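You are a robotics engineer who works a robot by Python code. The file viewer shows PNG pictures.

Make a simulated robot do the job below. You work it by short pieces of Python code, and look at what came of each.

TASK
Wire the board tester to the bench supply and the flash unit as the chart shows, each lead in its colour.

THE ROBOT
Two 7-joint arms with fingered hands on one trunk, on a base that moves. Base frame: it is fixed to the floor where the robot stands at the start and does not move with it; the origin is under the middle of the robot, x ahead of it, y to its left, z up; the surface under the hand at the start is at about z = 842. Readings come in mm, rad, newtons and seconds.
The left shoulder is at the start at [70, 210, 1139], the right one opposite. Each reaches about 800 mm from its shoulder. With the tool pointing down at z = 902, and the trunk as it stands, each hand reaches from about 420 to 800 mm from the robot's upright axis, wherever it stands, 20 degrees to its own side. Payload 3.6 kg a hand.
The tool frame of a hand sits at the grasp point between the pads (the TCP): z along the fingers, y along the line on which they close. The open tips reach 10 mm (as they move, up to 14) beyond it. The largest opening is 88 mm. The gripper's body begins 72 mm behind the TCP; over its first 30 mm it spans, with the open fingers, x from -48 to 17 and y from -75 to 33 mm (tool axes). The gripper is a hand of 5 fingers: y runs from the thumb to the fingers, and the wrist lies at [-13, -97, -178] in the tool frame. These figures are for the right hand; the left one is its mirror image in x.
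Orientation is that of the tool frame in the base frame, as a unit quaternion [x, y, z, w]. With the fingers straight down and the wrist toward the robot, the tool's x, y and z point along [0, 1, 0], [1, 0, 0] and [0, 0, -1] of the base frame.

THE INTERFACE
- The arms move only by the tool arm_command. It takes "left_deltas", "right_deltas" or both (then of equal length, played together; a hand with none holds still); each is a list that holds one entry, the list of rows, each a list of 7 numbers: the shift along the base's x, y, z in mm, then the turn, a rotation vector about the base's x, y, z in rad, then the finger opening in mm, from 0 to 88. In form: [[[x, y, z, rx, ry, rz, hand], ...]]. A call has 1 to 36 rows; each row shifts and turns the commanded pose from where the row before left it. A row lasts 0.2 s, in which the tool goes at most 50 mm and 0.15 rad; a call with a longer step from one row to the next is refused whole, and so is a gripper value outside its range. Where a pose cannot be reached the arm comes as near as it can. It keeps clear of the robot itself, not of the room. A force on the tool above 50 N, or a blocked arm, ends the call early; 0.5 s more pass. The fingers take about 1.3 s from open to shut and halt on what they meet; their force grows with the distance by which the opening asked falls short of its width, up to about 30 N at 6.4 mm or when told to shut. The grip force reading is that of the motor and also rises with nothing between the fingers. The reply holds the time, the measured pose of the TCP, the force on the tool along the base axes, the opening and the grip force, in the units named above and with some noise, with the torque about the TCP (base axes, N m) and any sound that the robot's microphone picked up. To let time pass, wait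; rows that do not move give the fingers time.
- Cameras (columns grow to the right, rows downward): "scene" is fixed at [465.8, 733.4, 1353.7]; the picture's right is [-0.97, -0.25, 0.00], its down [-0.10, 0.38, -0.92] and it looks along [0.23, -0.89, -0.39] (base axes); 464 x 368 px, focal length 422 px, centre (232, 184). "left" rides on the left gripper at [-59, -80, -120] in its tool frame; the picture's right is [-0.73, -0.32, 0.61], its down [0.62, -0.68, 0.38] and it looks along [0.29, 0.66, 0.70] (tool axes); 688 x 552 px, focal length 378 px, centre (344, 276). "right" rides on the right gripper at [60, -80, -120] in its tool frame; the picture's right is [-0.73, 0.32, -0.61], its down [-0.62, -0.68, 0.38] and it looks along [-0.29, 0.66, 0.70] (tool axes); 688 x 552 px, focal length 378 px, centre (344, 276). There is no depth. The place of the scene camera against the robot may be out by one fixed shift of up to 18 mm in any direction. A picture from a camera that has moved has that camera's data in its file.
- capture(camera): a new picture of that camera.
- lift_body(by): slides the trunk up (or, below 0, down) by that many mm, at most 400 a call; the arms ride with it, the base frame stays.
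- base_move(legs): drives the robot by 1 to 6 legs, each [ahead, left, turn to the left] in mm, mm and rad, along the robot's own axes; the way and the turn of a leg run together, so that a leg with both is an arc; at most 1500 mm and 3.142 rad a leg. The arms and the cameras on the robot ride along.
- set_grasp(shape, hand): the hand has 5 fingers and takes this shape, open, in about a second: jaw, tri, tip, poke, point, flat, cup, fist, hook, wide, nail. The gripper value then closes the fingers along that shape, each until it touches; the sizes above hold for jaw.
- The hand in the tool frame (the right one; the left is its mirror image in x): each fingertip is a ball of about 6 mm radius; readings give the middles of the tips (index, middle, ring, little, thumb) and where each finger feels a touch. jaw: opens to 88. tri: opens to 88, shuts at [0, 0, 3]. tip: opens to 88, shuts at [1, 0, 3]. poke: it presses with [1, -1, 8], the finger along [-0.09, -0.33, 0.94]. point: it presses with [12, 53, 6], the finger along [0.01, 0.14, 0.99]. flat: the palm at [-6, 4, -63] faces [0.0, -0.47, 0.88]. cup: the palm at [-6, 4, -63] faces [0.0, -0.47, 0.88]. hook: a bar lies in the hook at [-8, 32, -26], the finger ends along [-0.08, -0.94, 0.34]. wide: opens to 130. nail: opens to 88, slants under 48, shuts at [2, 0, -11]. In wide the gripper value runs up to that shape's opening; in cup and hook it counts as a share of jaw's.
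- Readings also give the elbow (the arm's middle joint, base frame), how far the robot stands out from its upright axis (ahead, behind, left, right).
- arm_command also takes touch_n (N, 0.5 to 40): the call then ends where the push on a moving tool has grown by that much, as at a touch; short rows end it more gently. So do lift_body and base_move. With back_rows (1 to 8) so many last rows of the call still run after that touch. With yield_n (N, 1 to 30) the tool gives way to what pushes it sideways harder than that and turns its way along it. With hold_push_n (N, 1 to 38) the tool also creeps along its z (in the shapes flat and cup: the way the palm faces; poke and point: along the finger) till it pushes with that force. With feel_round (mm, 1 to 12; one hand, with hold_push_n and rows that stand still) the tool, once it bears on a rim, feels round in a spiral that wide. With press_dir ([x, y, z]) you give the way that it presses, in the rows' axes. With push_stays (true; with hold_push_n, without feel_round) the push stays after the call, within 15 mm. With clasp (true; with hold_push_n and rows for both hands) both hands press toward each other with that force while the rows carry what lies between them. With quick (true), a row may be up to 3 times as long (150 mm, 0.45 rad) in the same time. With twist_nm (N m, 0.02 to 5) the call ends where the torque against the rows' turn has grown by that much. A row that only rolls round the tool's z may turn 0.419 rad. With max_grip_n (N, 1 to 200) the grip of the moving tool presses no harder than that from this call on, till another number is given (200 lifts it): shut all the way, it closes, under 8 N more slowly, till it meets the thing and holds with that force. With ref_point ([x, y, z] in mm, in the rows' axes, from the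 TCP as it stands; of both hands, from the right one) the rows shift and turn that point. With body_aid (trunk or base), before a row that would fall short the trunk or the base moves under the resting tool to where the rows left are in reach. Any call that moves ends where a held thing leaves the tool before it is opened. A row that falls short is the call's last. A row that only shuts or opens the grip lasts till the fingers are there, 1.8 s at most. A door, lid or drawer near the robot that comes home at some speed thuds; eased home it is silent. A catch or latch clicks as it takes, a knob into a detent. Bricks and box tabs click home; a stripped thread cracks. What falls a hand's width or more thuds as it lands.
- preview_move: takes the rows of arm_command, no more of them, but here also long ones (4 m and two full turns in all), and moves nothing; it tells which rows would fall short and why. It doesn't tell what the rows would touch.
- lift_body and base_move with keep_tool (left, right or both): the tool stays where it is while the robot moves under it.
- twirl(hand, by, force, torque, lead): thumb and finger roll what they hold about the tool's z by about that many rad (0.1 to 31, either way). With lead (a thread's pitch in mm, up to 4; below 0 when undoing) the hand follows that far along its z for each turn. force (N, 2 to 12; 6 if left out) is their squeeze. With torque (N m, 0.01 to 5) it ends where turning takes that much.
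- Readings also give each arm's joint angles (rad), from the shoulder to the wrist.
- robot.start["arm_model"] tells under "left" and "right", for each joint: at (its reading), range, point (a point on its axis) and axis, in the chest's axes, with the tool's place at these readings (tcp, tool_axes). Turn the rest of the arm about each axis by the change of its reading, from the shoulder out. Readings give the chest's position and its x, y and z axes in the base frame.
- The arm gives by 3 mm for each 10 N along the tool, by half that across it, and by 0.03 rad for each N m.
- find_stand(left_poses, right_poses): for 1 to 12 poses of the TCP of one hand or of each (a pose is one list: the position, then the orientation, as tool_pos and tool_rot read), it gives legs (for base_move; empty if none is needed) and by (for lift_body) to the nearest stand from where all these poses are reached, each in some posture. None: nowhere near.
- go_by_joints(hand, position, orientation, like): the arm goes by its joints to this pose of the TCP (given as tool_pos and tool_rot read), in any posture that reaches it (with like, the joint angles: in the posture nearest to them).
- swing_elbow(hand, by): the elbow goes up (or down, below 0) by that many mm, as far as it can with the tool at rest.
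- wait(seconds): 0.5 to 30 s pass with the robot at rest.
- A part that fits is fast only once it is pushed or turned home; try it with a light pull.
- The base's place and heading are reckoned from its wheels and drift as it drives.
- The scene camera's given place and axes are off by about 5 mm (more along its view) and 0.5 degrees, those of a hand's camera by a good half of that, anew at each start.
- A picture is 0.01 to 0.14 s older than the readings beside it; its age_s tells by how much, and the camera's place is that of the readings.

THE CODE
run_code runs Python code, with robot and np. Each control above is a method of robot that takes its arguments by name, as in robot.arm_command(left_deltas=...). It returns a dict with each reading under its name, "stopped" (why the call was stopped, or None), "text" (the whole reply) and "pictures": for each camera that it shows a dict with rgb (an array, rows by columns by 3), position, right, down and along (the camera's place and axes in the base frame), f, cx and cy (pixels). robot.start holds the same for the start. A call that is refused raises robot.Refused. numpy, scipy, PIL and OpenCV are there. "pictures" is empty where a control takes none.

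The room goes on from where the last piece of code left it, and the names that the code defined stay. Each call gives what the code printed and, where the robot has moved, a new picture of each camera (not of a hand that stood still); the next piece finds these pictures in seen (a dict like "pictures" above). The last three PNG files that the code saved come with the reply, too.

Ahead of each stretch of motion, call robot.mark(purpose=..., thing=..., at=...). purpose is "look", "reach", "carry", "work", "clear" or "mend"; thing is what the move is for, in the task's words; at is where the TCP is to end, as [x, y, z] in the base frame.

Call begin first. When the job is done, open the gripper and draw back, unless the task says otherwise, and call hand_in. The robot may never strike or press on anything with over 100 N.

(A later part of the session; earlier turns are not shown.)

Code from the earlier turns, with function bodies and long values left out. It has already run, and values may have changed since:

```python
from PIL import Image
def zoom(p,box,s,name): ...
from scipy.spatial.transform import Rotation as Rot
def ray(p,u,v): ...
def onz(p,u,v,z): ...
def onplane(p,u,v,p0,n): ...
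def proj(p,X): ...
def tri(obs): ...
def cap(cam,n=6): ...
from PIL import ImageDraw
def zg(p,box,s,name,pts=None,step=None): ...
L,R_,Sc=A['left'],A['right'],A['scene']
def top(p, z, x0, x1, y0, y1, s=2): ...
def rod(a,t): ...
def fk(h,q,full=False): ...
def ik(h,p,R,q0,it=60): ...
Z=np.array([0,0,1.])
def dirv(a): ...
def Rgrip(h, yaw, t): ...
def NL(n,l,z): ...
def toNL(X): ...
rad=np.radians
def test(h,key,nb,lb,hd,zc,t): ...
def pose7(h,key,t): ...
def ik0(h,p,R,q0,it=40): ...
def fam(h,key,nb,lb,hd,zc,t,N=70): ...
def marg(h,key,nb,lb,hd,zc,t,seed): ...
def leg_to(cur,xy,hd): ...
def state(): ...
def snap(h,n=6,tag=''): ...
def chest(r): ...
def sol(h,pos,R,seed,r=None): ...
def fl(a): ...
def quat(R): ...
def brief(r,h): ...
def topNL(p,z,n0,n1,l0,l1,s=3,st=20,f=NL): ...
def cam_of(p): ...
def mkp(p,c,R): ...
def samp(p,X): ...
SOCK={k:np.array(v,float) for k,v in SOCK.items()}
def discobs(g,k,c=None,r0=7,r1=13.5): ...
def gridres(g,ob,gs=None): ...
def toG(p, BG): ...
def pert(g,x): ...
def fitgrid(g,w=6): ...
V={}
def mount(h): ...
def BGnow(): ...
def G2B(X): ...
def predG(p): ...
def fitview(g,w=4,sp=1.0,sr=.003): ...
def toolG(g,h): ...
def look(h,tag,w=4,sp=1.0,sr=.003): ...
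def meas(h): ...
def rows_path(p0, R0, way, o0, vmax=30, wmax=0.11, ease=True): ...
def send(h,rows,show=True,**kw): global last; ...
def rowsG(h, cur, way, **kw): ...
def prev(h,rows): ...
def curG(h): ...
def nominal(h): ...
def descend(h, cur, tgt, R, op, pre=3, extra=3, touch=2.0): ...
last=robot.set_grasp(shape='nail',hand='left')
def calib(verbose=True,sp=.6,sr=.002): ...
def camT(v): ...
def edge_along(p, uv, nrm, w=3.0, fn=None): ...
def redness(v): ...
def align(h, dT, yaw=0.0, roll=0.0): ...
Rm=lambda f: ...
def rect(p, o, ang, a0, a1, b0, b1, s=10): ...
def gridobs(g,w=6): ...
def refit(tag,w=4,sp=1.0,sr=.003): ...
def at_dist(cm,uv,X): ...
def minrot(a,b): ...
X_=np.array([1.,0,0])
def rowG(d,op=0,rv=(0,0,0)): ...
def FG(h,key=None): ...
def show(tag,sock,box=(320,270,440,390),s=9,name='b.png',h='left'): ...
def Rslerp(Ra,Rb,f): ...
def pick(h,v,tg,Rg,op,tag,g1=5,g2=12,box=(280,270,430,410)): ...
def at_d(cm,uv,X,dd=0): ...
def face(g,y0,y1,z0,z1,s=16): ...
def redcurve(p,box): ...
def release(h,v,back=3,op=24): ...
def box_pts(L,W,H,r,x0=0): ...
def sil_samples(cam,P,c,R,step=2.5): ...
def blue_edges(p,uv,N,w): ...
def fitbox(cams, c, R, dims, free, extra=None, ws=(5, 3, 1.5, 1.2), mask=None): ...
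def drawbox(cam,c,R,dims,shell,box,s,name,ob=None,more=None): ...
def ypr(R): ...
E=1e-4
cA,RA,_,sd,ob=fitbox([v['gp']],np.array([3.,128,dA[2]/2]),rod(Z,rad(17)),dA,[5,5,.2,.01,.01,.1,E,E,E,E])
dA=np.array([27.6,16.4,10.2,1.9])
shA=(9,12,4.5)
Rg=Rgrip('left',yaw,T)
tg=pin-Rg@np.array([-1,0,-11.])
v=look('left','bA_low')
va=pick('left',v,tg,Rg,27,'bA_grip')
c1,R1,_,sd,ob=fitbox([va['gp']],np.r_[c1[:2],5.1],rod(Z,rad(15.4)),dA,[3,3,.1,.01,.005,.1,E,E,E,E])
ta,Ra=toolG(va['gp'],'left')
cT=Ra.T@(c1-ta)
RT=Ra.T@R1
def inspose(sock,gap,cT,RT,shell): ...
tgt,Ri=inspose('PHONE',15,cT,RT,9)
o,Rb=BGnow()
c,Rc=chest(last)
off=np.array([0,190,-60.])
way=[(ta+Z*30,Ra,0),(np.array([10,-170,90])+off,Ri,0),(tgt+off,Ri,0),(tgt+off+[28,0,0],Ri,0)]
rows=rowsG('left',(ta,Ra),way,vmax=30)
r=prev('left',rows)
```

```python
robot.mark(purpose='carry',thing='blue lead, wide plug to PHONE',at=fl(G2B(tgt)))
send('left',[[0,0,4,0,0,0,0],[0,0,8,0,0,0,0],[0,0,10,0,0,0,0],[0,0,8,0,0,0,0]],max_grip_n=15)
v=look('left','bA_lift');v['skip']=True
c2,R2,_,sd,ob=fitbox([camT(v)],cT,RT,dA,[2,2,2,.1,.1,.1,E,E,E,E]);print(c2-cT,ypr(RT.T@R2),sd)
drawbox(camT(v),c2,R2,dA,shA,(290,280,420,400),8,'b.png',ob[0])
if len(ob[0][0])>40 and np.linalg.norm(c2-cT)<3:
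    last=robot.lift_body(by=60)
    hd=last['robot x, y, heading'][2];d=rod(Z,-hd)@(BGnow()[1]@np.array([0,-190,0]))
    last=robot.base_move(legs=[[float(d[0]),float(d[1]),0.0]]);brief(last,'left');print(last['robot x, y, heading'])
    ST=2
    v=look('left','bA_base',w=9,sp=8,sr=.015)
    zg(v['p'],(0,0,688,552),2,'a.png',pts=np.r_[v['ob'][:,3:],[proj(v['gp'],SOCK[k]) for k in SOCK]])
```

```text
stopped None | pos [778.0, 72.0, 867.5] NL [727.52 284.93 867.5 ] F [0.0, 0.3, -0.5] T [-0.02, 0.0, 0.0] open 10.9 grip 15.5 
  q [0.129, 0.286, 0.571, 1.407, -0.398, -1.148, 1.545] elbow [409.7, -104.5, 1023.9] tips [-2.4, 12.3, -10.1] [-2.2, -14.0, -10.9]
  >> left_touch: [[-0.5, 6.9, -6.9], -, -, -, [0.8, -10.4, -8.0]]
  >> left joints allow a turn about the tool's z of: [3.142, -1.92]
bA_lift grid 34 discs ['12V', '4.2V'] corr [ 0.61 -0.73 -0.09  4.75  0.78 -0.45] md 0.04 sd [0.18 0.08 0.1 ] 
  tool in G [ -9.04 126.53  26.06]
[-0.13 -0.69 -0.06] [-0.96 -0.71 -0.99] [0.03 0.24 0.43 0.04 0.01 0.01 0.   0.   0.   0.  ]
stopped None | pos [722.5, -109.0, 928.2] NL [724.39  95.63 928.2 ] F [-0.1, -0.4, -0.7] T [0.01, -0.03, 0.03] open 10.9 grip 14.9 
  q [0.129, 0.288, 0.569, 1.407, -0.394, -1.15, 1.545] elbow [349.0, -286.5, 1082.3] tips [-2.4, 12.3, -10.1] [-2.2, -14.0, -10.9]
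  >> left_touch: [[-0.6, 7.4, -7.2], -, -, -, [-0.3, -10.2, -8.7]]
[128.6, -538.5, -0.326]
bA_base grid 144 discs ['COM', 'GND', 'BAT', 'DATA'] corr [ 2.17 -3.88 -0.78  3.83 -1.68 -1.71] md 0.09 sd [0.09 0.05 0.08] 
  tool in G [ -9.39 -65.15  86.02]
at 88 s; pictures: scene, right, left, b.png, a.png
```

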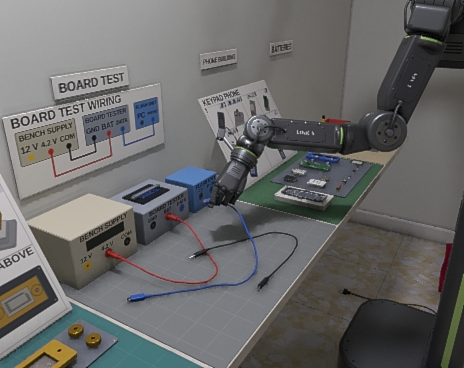

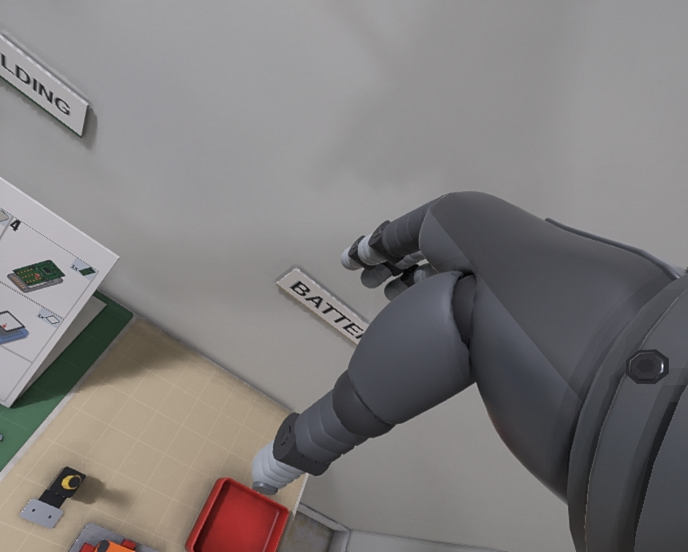

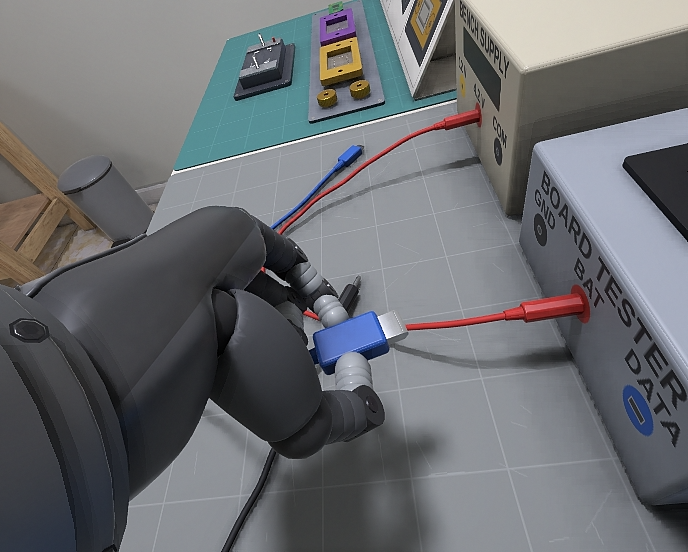

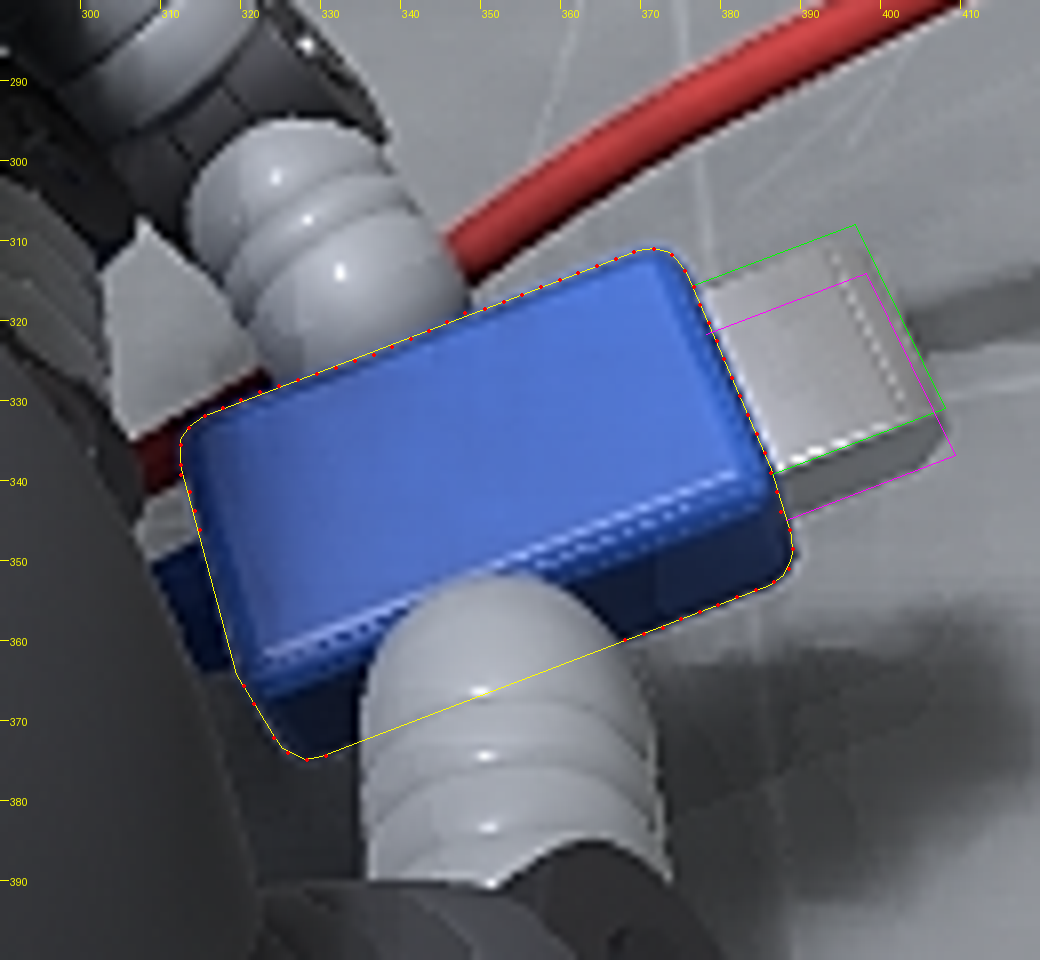

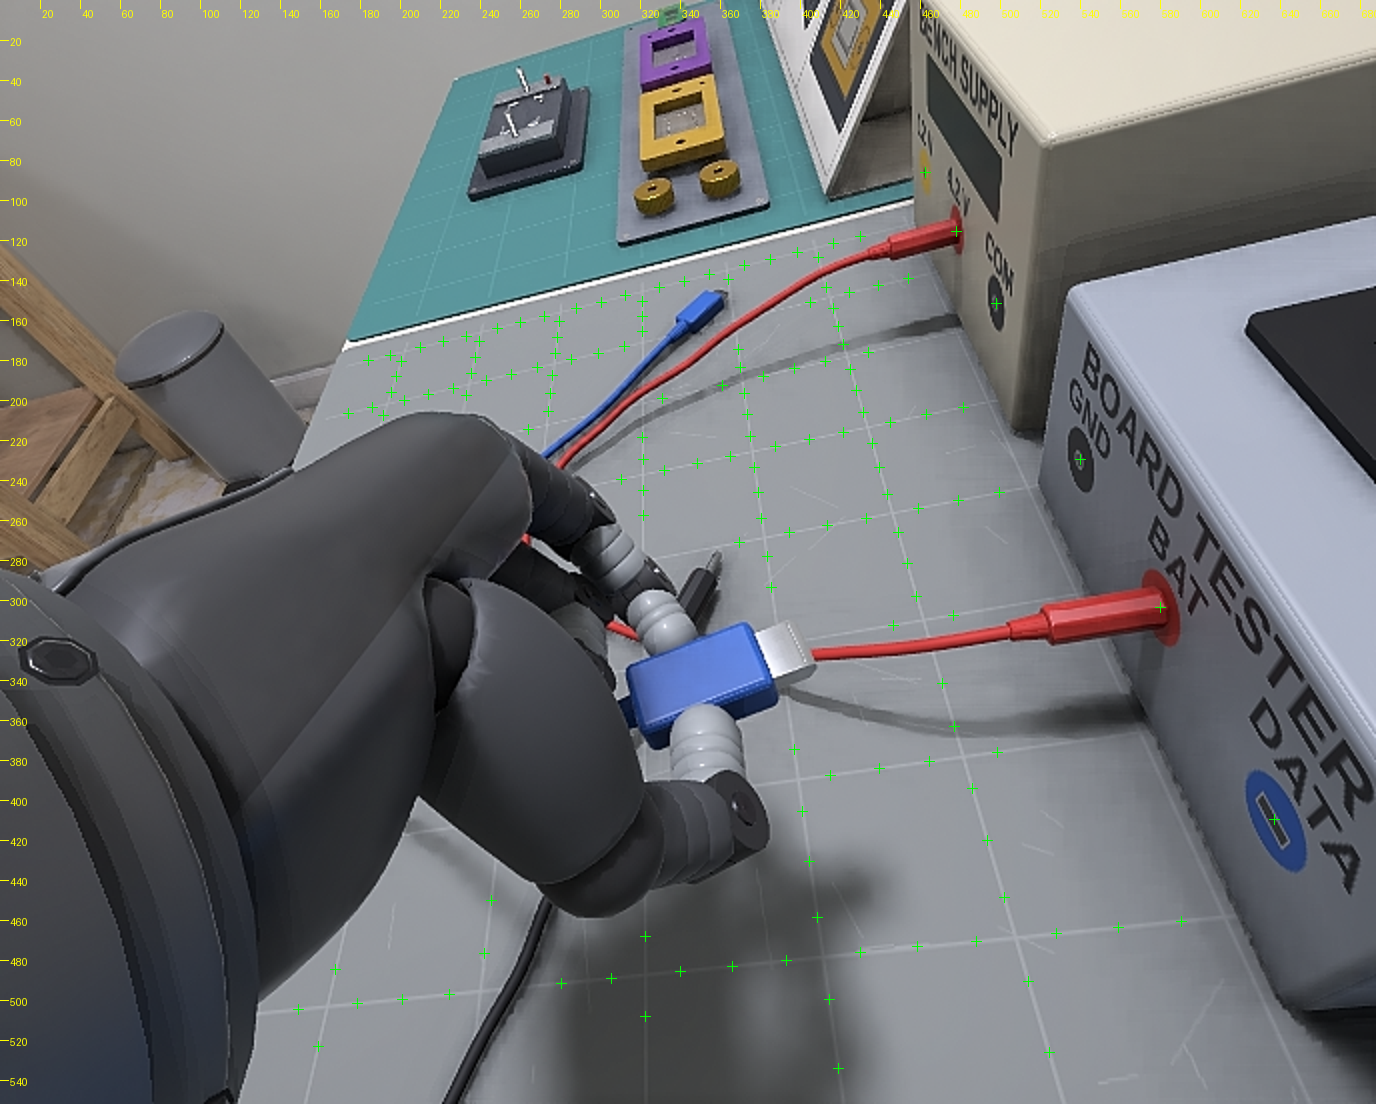

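```python
for k in ['r1_pre','r1_pre2']: V[k]['skip']=True
V['st1']['skip']=True
calib(1);v=refit('bA_base')
cT,RT,_,sd,ob=fitbox([camT(v)],cT,RT,dA,[1,1,.7,.03,.06,.1,E,E,E,E]);print(cT,RT,sd)
tgt,Ri=inspose('PHONE',22,cT,RT,9)
rows=rowsG('left',(v['t'],v['R']),[([12,-175,72],Rslerp(v['R'],Ri,.8),0),(tgt,Ri,0)],vmax=22)
r=prev('left',rows)
if r['text'].startswith('every row'):
    send('left',rows)
    v=look('left','bA_pre');v['skip']=True
    print({k:(d['c'],d['r'],d['inl']) for k,d in v['ds'].items()})
    c2,R2,_,sd,ob=fitbox([camT(v)],cT,RT,dA,[2,2,1,.05,.1,.1,E,E,E,E]);print(c2-cT,ypr(RT.T@R2),sd)
    drawbox(camT(v),c2,R2,dA,shA,(300,260,500,400),6,'b.png',ob[0],more=[proj(v['gp'],SOCK['PHONE'])])
    sc=cap('scene');zg(sc,(100,180,320,340),6,'c.png')
```

```text
scale 0.9998+-0.0016 z0 841.8+-0.5 B [[754.63 -51.74 -16.75]
 [750.16 -52.27 -16.9 ]
 [749.35 -48.75 -16.82]]
left [-0.52 -1.6  -7.35  2.08 -0.3  -5.73] [0.32 0.34 0.6  0.94 1.36 1.58] [-1.08 -1.44  0.34  2.07  0.2  -0.26  1.34  0.56 -0.84 -0.33]
right [ 2.46 -0.62 -1.   -2.65 -1.59 -0.97] [1.24 1.07 1.05 2.16 2.02 2.25] []
   r1_lift [ 0.14 -0.64 -0.5  -0.53 -1.12  0.2 ]
   r2_near [-0.31  0.5   0.29 -1.22  1.44 -0.02]
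   r2_lift [ 0.26  1.07 -0.42 -2.19  1.45 -0.33]
   r2_pre [ 0.97  0.3  -0.13 -1.6   2.61  1.75]
   bA_near [-1.21  0.14  0.03 -1.83 -0.08 -0.29]
   bA_base [ 0.    0.01  0.75 -1.26  1.15  0.02]
bA_base grid 144 discs ['COM', 'GND', 'BAT', 'DATA'] corr [ 0.   -0.03 -0.71  1.24 -1.14 -0.02] md 0.09 sd [0.09 0.05 0.08] 
  tool in G [ -9.78 -64.46  85.62]
[-15.82  -2.26  -2.07] [[-0.91 -0.06 -0.42]
 [-0.06  1.    0.  ]
 [ 0.42  0.03 -0.91]] [0.03 0.18 0.31 0.03 0.01 0.01 0.   0.   0.   0.  ]
preview: every row is in reach
left fingertips at the last pose, as now bent (base frame): [[740.0, -268.0, 885.0], [713.0, -275.0, 917.0], [698.0, -274.0, 916.0], [687.0, -273.0, 916.0], [734.0, -293.0, 886.0]]
stopped None | pos [739.3, -279.8, 874.6] NL [787.9  -63.81 874.6 ] F [-0.3, -0.5, 0.4] T [0.06, 0.01, 0.03] open 10.8 grip 15.7 
  q [0.119, 0.204, 0.159, 1.377, -0.489, -1.136, 1.789] elbow [345.7, -321.0, 1073.8] tips [-2.4, 11.3, -9.8] [-2.2, -14.0, -10.9]
  >> left_touch: [[-0.5, 6.7, -7.6], -, -, -, [0.1, -10.1, -8.3]]
  >> left joints allow a turn about the tool's z of: [6.283, -2.618]
bA_pre grid 153 discs [] corr [-1.15  0.36  0.08  1.61 -1.27 -2.45] md 0.07 sd [0.1  0.07 0.13] 
  tool in G [  56.26 -222.78   33.64]
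{}
[ 0.15 -0.2   0.12] [-1.3   0.62  0.75] [0.05 0.19 0.33 0.04 0.01 0.01 0.   0.   0.   0.  ]
at 90 s; pictures: scene, left, b.png, c.png
```

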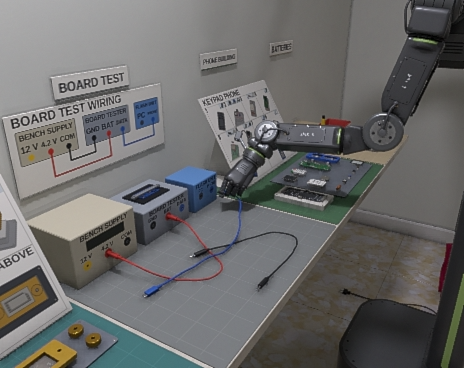

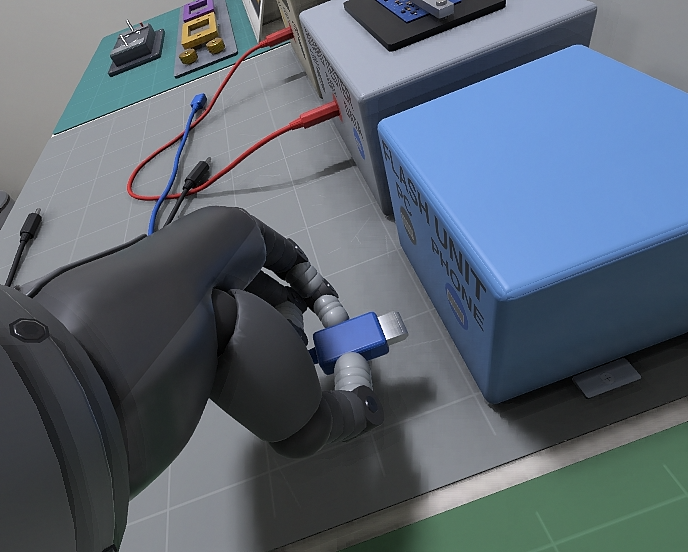

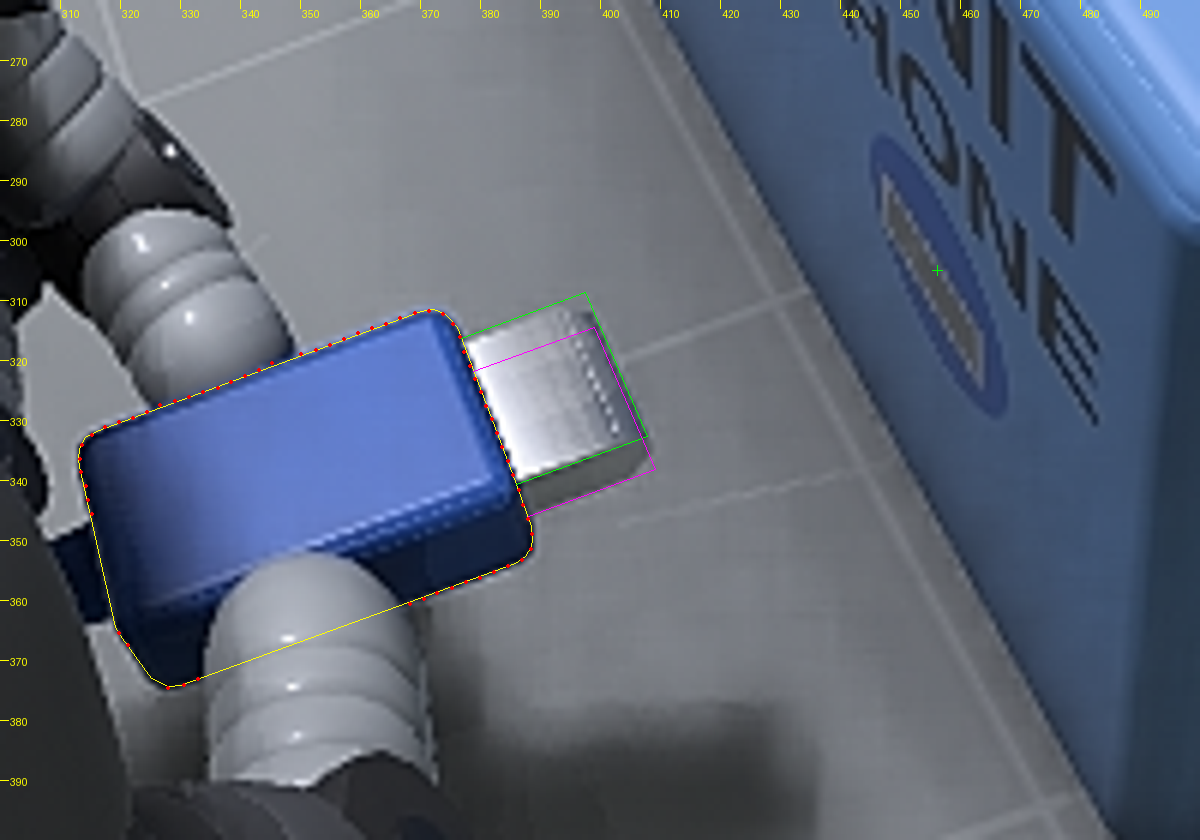

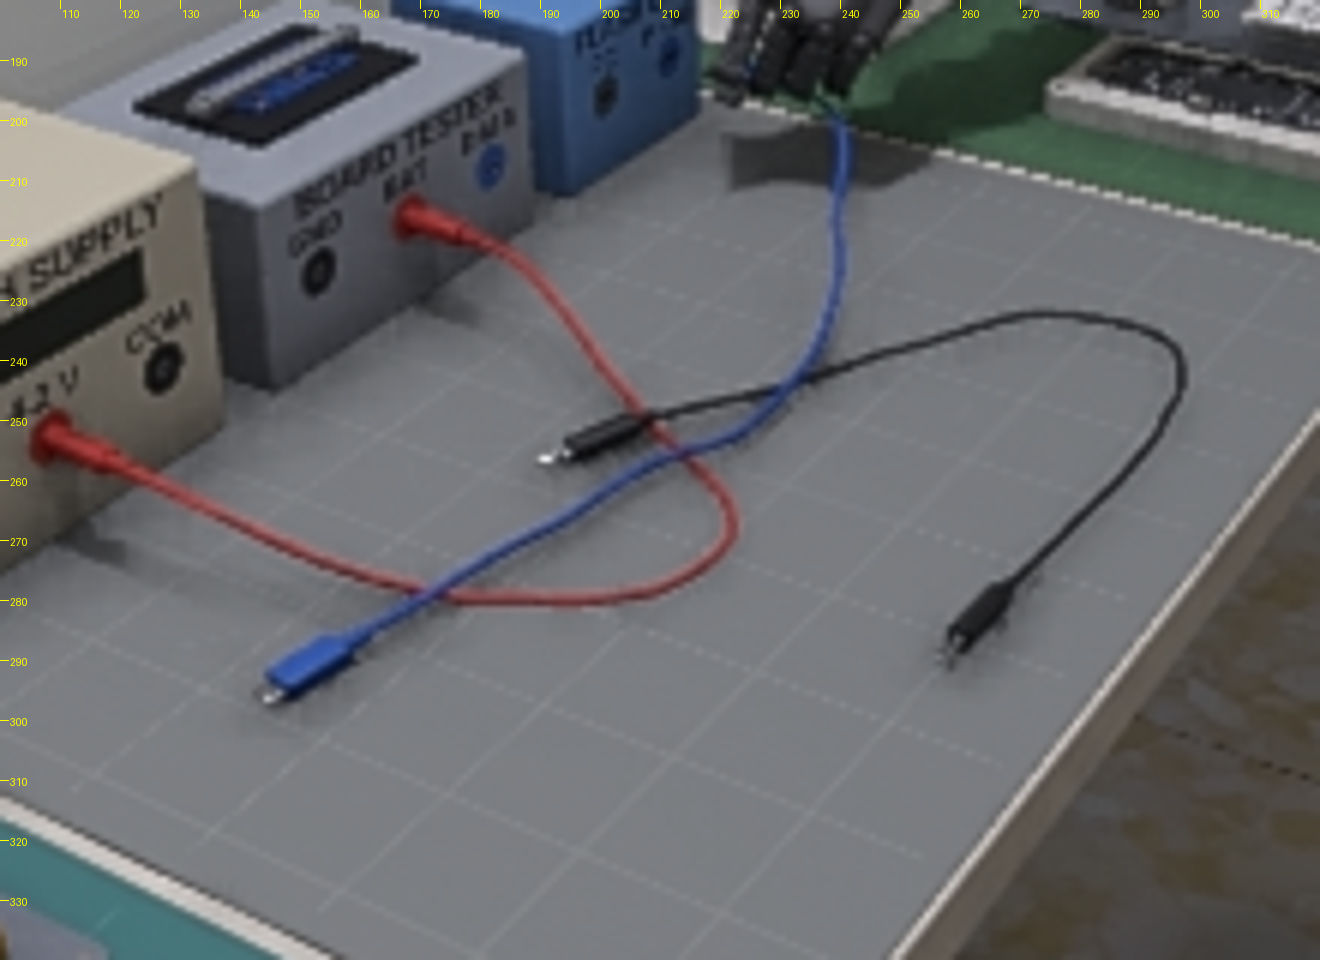

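```python
f1=face(v['gp'],SOCK['PHONE'][1]-14,SOCK['PHONE'][1]+14,SOCK['PHONE'][2]-14,SOCK['PHONE'][2]+14,s=24)
im=Image.fromarray(f1);d=ImageDraw.Draw(im);d.ellipse([4*24,4*24,24*24,24*24],outline=(255,255,0));d.rectangle([(14-6.5)*24,(14-2.8)*24,(14+6.5)*24,(14+2.8)*24],outline=(0,255,0));im.save('a.png')
cT,RT=c2,R2
def plugG(v,cT,RT,shell,sock):
    R=v['R']@RT;tip=v['t']+v['R']@cT+R[:,0]*shell;print('  plug tip-socket',tip-SOCK[sock],'yaw/pitch/roll',ypr(R));return tip,R
plugG(v,cT,RT,9,'PHONE')
tgt,Ri=inspose('PHONE',2.5,cT,RT,9)
robot.mark(purpose='work',thing='wide blue plug into PHONE',at=fl(G2B(tgt+[12,0,0])))
send('left',rowsG('left',(v['t'],v['R']),[(tgt,Ri,0)],vmax=7,wmax=.04))
v=look('left','bA_pre2');v['skip']=True
c2,R2,_,sd,ob=fitbox([camT(v)],cT,RT,dA,[1,1,.5,.03,.05,.05,E,E,E,E]);print(c2-cT,ypr(RT.T@R2),sd);cT,RT=c2,R2
tip,Rp=plugG(v,cT,RT,9,'PHONE')
drawbox(camT(v),c2,R2,dA,shA,(340,280,450,370),11,'b.png',ob[0],more=proj(v['gp'],SOCK['PHONE']+np.array([[0,0,0],[0,6.5,2.8],[0,-6.5,2.8],[0,6.5,-2.8],[0,-6.5,-2.8]])))
```

```text
plug tip-socket [-22.44   0.67   0.24] yaw/pitch/roll [-1.28  0.75  0.5 ]
stopped None | pos [757.9, -286.7, 874.7] NL [807.68 -65.28 874.7 ] F [-0.7, 0.1, -1.1] T [0.0, -0.02, -0.01] open 10.8 grip 15.2 
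  q [0.204, 0.197, 0.152, 1.278, -0.508, -1.143, 1.801] elbow [365.4, -330.7, 1079.7] tips [-2.4, 11.3, -9.8] [-2.2, -14.0, -10.9]
  >> left_touch: [[-0.6, 6.5, -7.2], -, -, -, [-0.5, -10.4, -7.8]]
  >> left joints allow a turn about the tool's z of: [3.665, -1.92]
bA_pre2 grid 147 discs [] corr [-0.13  1.07  1.23  0.65 -2.87 -2.08] md 0.07 sd [0.13 0.11 0.15] 
  tool in G [  76.34 -223.63   33.07]
[ 0.03  0.   -0.08] [ 0.4  -0.37  0.02] [0.04 0.14 0.25 0.03 0.01 0.01 0.   0.   0.   0.  ]
  plug tip-socket [-2.27  0.37 -0.62] yaw/pitch/roll [ 0.23 -0.38  0.07]
at 92 s; pictures: scene, left, a.png, b.png
```

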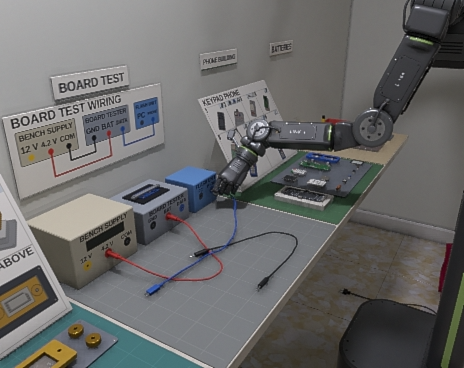

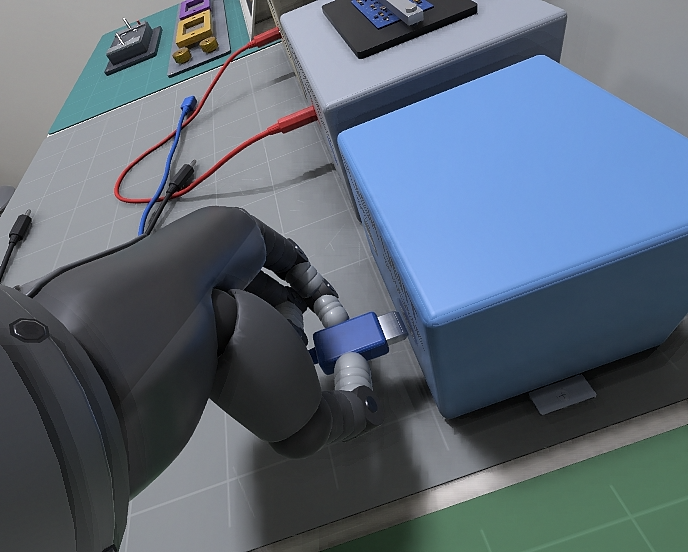

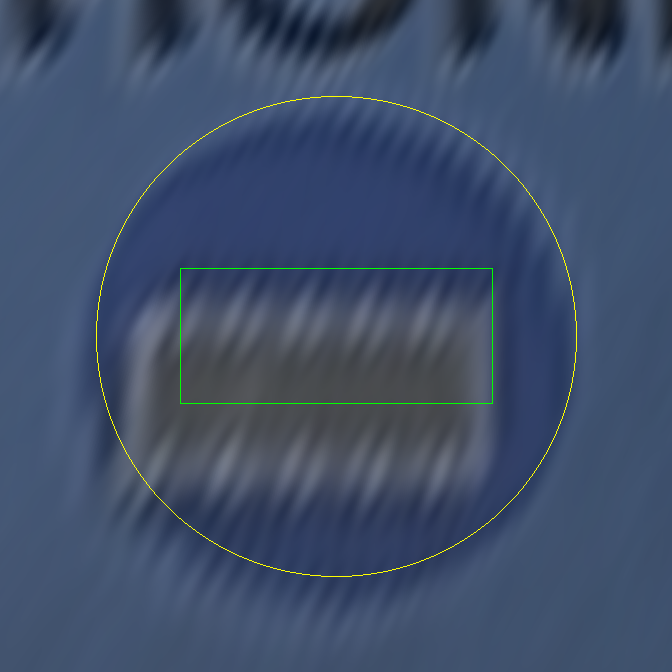

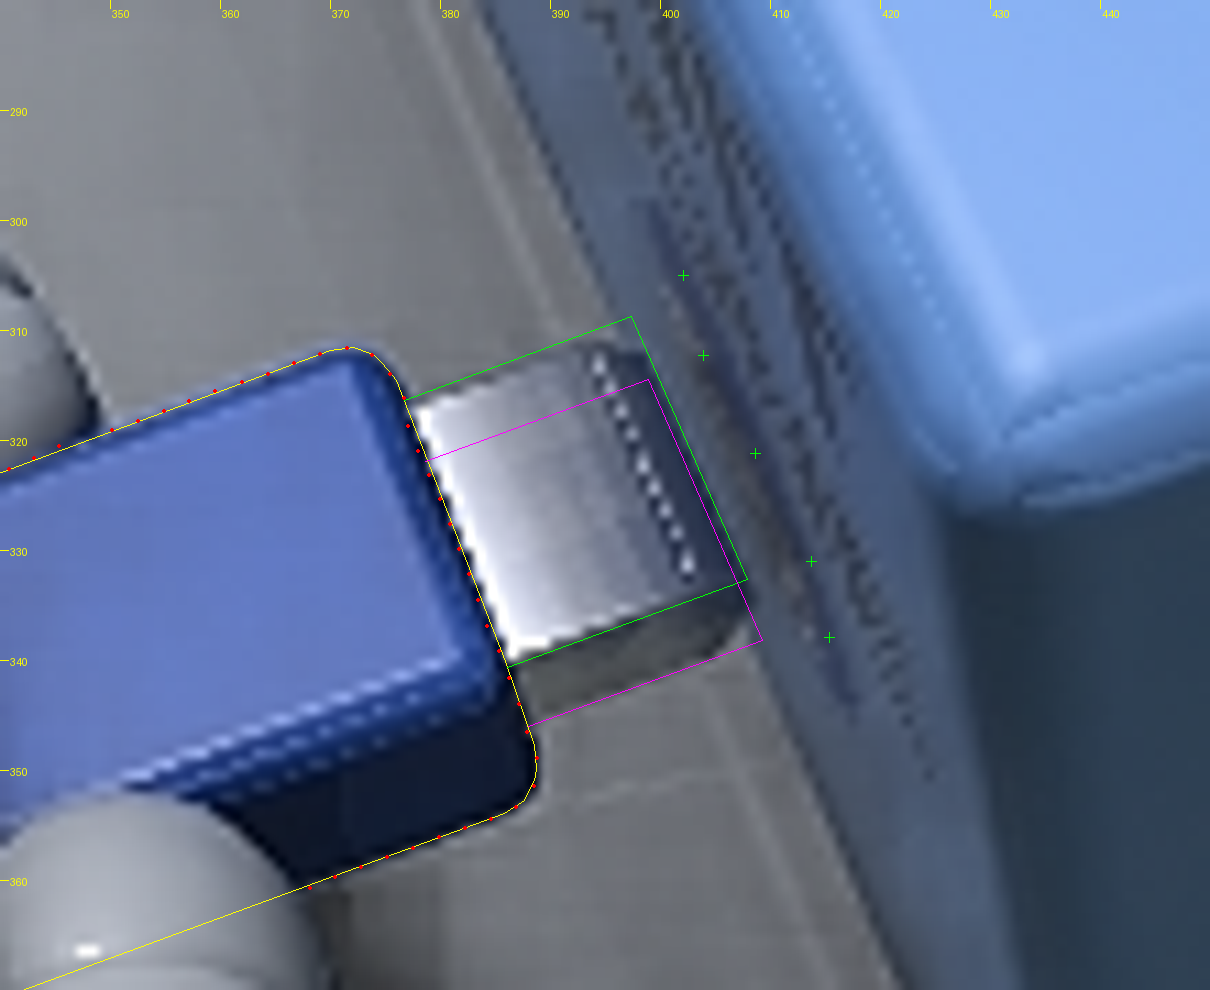

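```python
def showU(tag,sock,dims,sh,h='left',box=(300,270,440,390)):
    global cT,RT
    v=look(h,tag);v['skip']=True
    c2,R2,_,sd,ob=fitbox([camT(v)],cT,RT,dims,[3,1,.7,.04,.06,.06,E,E,E,E]);print('  slip',RT.T@(c2-cT),ypr(RT.T@R2),'F',FG(h));cT,RT=c2,R2
    plugG(v,cT,RT,sh[0],sock);drawbox(camT(v),c2,R2,dims,sh,box,8,'b.png',ob[0],more=[proj(v['gp'],SOCK[sock])]);return v
send('left',[rowG([.7,-.25,.45]),rowG([.8,0,.2])]+[rowG([1,0,0])]*6,touch_n=4)
v=showU('bA_in1','PHONE',dA,shA)
```

```text
stopped stopped in row 6 (left hand): the force on the tool changed by as much as was asked; the commanded pose now lies on the row's line, as far along as the tool got | pos [759.7, -288.3, 875.3] NL [809.85 -66.32 875.3 ] F [-1.4, 1.0, -0.1] T [-0.04, 0.01, 0.02] open 11.7 grip 14.8 
  q [0.213, 0.195, 0.15, 1.269, -0.513, -1.143, 1.803] elbow [368.8, -329.5, 1081.0] tips [-2.4, 11.3, -9.8] [-3.1, -14.2, -11.1]
  >> left_touch: [[-1.0, 7.0, -8.8], -, -, -, [-1.9, -10.0, -7.3]]
  >> left joints allow a turn about the tool's z of: [3.491, -1.92]
  >> stopped in row 6 (left hand): the force on the tool changed by as much as was asked; the commanded pose now lies on the row's line, as far along as the tool got
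bA_in1 grid 150 discs [] corr [-1.15  1.23 -1.11  2.33  0.45 -1.34] md 0.08 sd [0.13 0.11 0.14] 
  tool in G [  78.56 -224.35   33.62]
  slip [0.28 1.98 0.56] [4.94 2.44 0.78] F [-1.63  0.55 -0.1 ]
  plug tip-socket [0.18 2.48 0.88] yaw/pitch/roll [5.33 2.08 0.9 ]
at 94 s; pictures: scene, b.png
```

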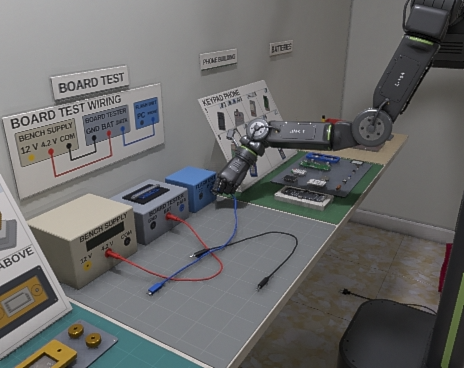

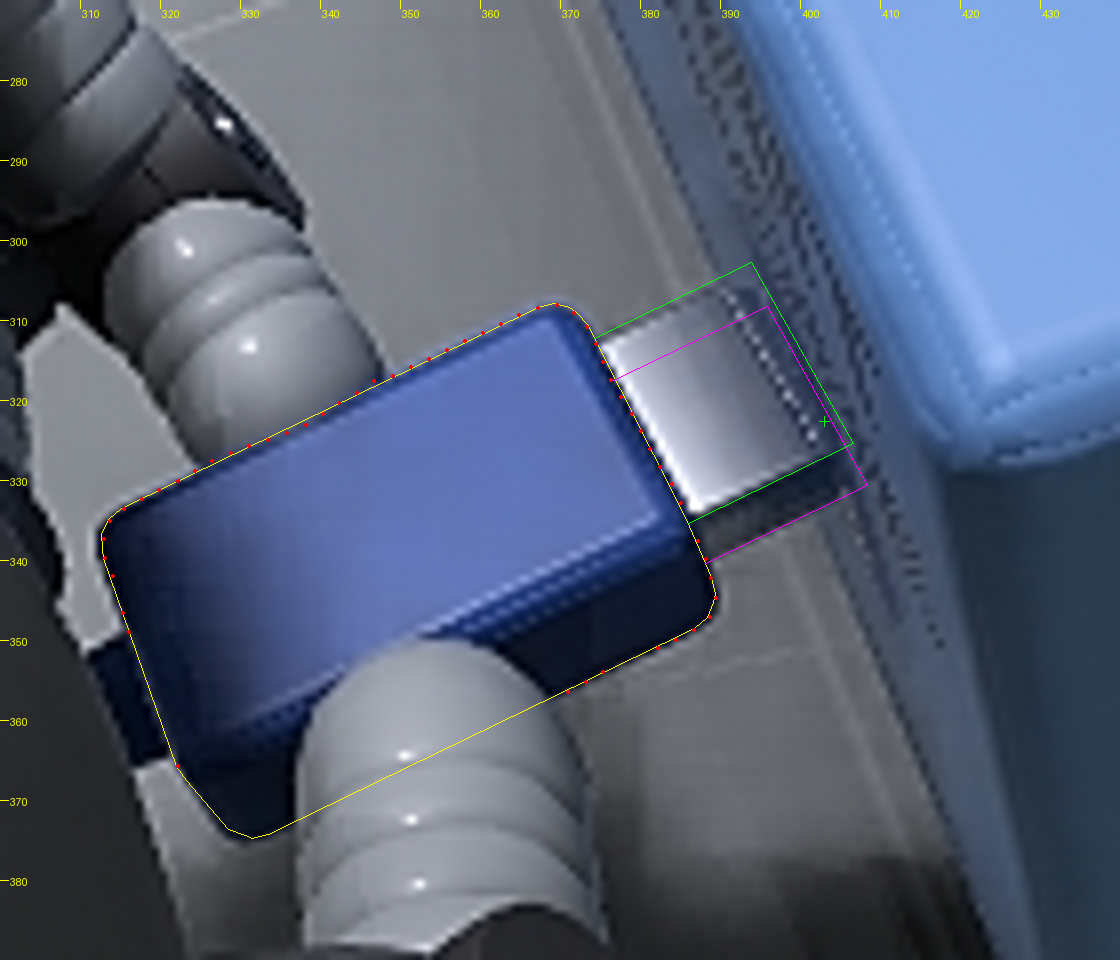

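```python
def pose_for(sock,off,cT,RT,shell,yaw=0,pitch=0,roll=0):
    Rp=Rot.from_euler('ZYX',[rad(yaw),-rad(pitch),rad(roll)]).as_matrix();R=Rp@RT.T
    return SOCK[sock]+np.array(off,float)-Rp[:,0]*shell-R@cT,R
robot.mark(purpose='mend',thing='wide blue plug into PHONE',at=fl(G2B(pose_for('PHONE',[9,0,0],cT,RT,9)[0])))
tgt,Ri=pose_for('PHONE',[0.2,-.7,0],cT,RT,9,yaw=1.0)
PD=fl(BGnow()[1]@X_)
rows=rowsG('left',(v['t'],v['R']),[(tgt,Ri,0)],vmax=.7,wmax=.012);print(len(rows))
send('left',rows+[rowG([0,0,0])],hold_push_n=2,press_dir=PD)
v=showU('bA_in2','PHONE',dA,shA)
```

```text
9
stopped None | pos [759.8, -288.6, 875.5] NL [810.03 -66.58 875.5 ] F [0.6, 1.8, -0.7] T [0.02, 0.02, 0.08] open 11.7 grip 14.9 
  q [0.208, 0.216, 0.147, 1.285, -0.443, -1.138, 1.707] elbow [366.4, -327.7, 1078.5] tips [-3.2, 11.1, -10.4] [-2.0, -13.6, -12.5]
  >> left_touch: [[-0.7, 8.0, -9.2], -, -, -, [-0.7, -9.2, -10.3]]
  >> left joints allow a turn about the tool's z of: [2.967, -1.571]
bA_in2 grid 150 discs [] corr [-0.37  1.32 -0.29  0.23 -2.42 -1.11] md 0.08 sd [0.12 0.08 0.13] 
  tool in G [  79.79 -225.58   34.48]
  slip [-0.81 -0.89  0.56] [-0.98 -2.31  1.18] F [ 0.05  1.9  -0.7 ]
  plug tip-socket [ 0.94 -1.32  1.21] yaw/pitch/roll [ 0.24 -2.07  1.18]
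at 97 s; pictures: scene, left, b.png
```

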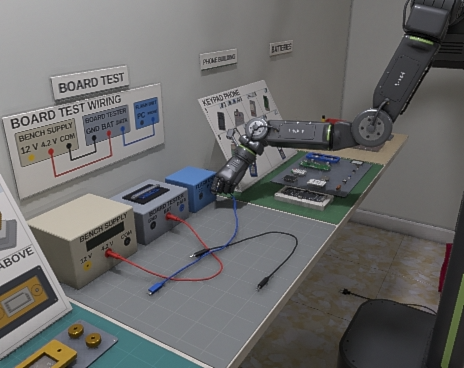

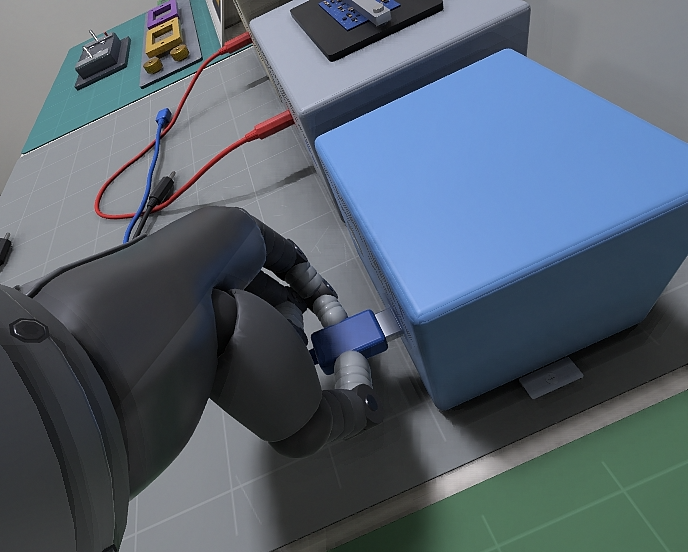

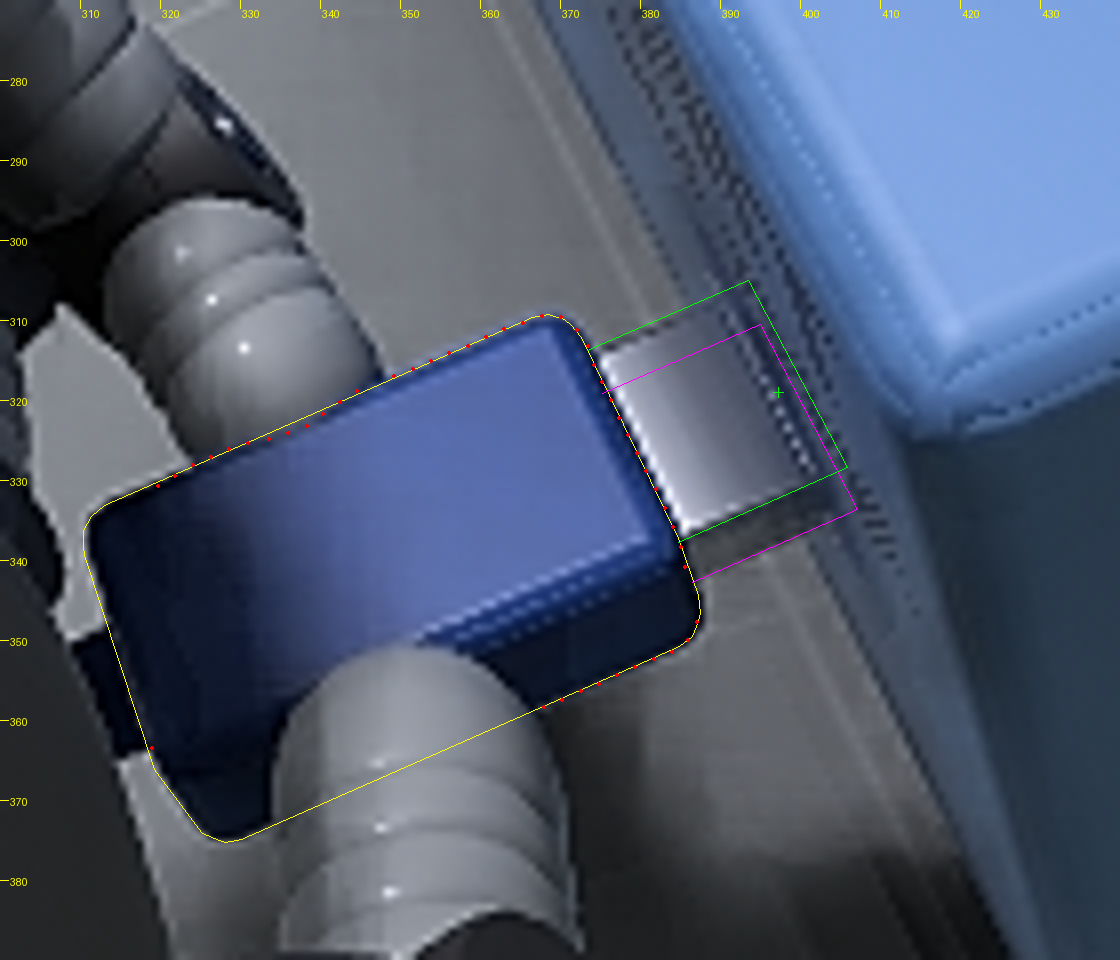

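```python
robot.mark(purpose='work',thing='wide blue plug into PHONE',at=fl(G2B(pose_for('PHONE',[9,0,0],cT,RT,9)[0])))
send('left',[rowG([.4,.5,-.3]),rowG([.8,.2,-.2])]+[rowG([.9,0,0])]*6,touch_n=6,max_grip_n=22)
v=showU('bA_in3','PHONE',dA,shA)
```

```text
stopped stopped in row 8 (left hand): the force on the tool changed by as much as was asked; the commanded pose now lies on the row's line, as far along as the tool got | pos [763.0, -288.5, 876.2] NL [813.08 -65.59 876.2 ] F [-2.7, 1.3, 0.1] T [-0.01, -0.03, 0.02] open 10.1 grip 21.9 
  q [0.22, 0.216, 0.147, 1.262, -0.447, -1.126, 1.709] elbow [372.9, -325.8, 1080.8] tips [-1.4, 11.3, -9.4] [-1.2, -13.1, -11.4]
  >> left_touch: [[-1.1, 7.7, -9.2], -, -, -, [0.0, -8.0, -9.1]]
  >> left joints allow a turn about the tool's z of: [2.967, -1.571]
  >> stopped in row 8 (left hand): the force on the tool changed by as much as was asked; the commanded pose now lies on the row's line, as far along as the tool got
bA_in3 grid 149 discs [] corr [-0.89 -0.1   1.28  1.57 -1.4  -0.33] md 0.10 sd [0.13 0.08 0.13] 
  tool in G [  83.04 -225.11   33.54]
  slip [-0.42  0.47 -0.17] [ 0.13  1.06 -0.1 ] F [-2.96  0.46  0.1 ]
  plug tip-socket [ 3.76 -0.42  0.3 ] yaw/pitch/roll [ 0.22 -0.96  1.1 ]
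at 99 s; pictures: scene, left, b.png
```

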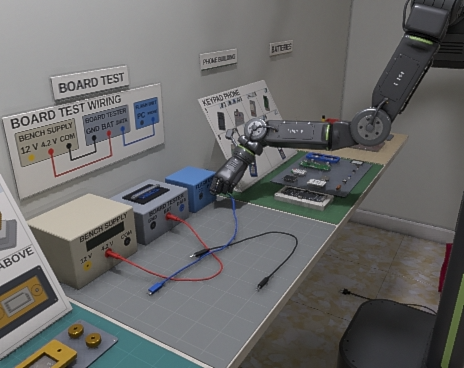

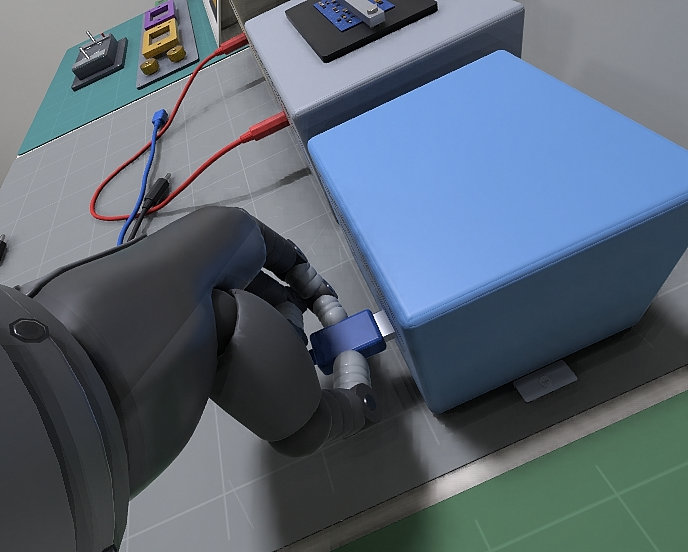

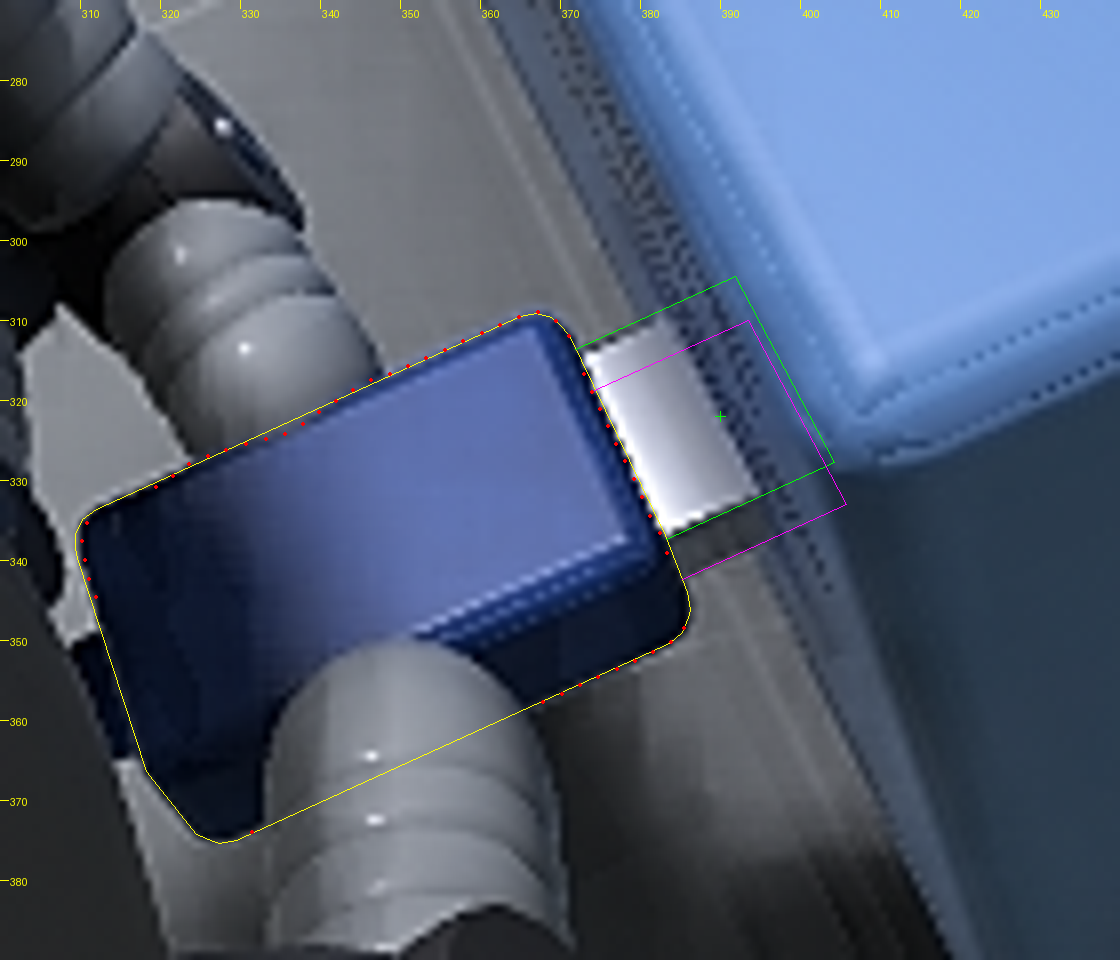

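```python
send('left',[rowG([1.2,0,0])]*11,touch_n=16,max_grip_n=28)
v=showU('bA_in4','PHONE',dA,shA)
```

```text
stopped None | pos [769.1, -291.3, 874.6] NL [819.72 -66.59 874.6 ] F [-15.4, 4.4, -0.8] T [-0.06, -0.17, 0.1] open 8.6 grip 28.4 
  q [0.258, 0.216, 0.141, 1.208, -0.456, -1.115, 1.716] elbow [381.6, -329.0, 1086.5] tips [-1.4, 11.3, -9.4] [0.2, -12.9, -11.9]
  >> left_touch: [[-0.9, 8.1, -8.2], -, -, -, [2.0, -8.1, -9.3]]
  >> left joints allow a turn about the tool's z of: [2.793, -1.222]
  >> heard: snap
bA_in4 grid 139 discs [] corr [-1.49 -0.21  0.73  1.24 -1.14 -2.  ] md 0.09 sd [0.13 0.12 0.16] 
  tool in G [  89.34 -224.64   33.24]
  slip [-1.9  -0.27  0.28] [ 0.98 -3.58  1.09] F [-16.02  -0.24  -0.79]
  plug tip-socket [ 8.15  0.01 -0.27] yaw/pitch/roll [ 1.44 -4.62  2.17]
at 101 s; pictures: scene, left, b.png
```

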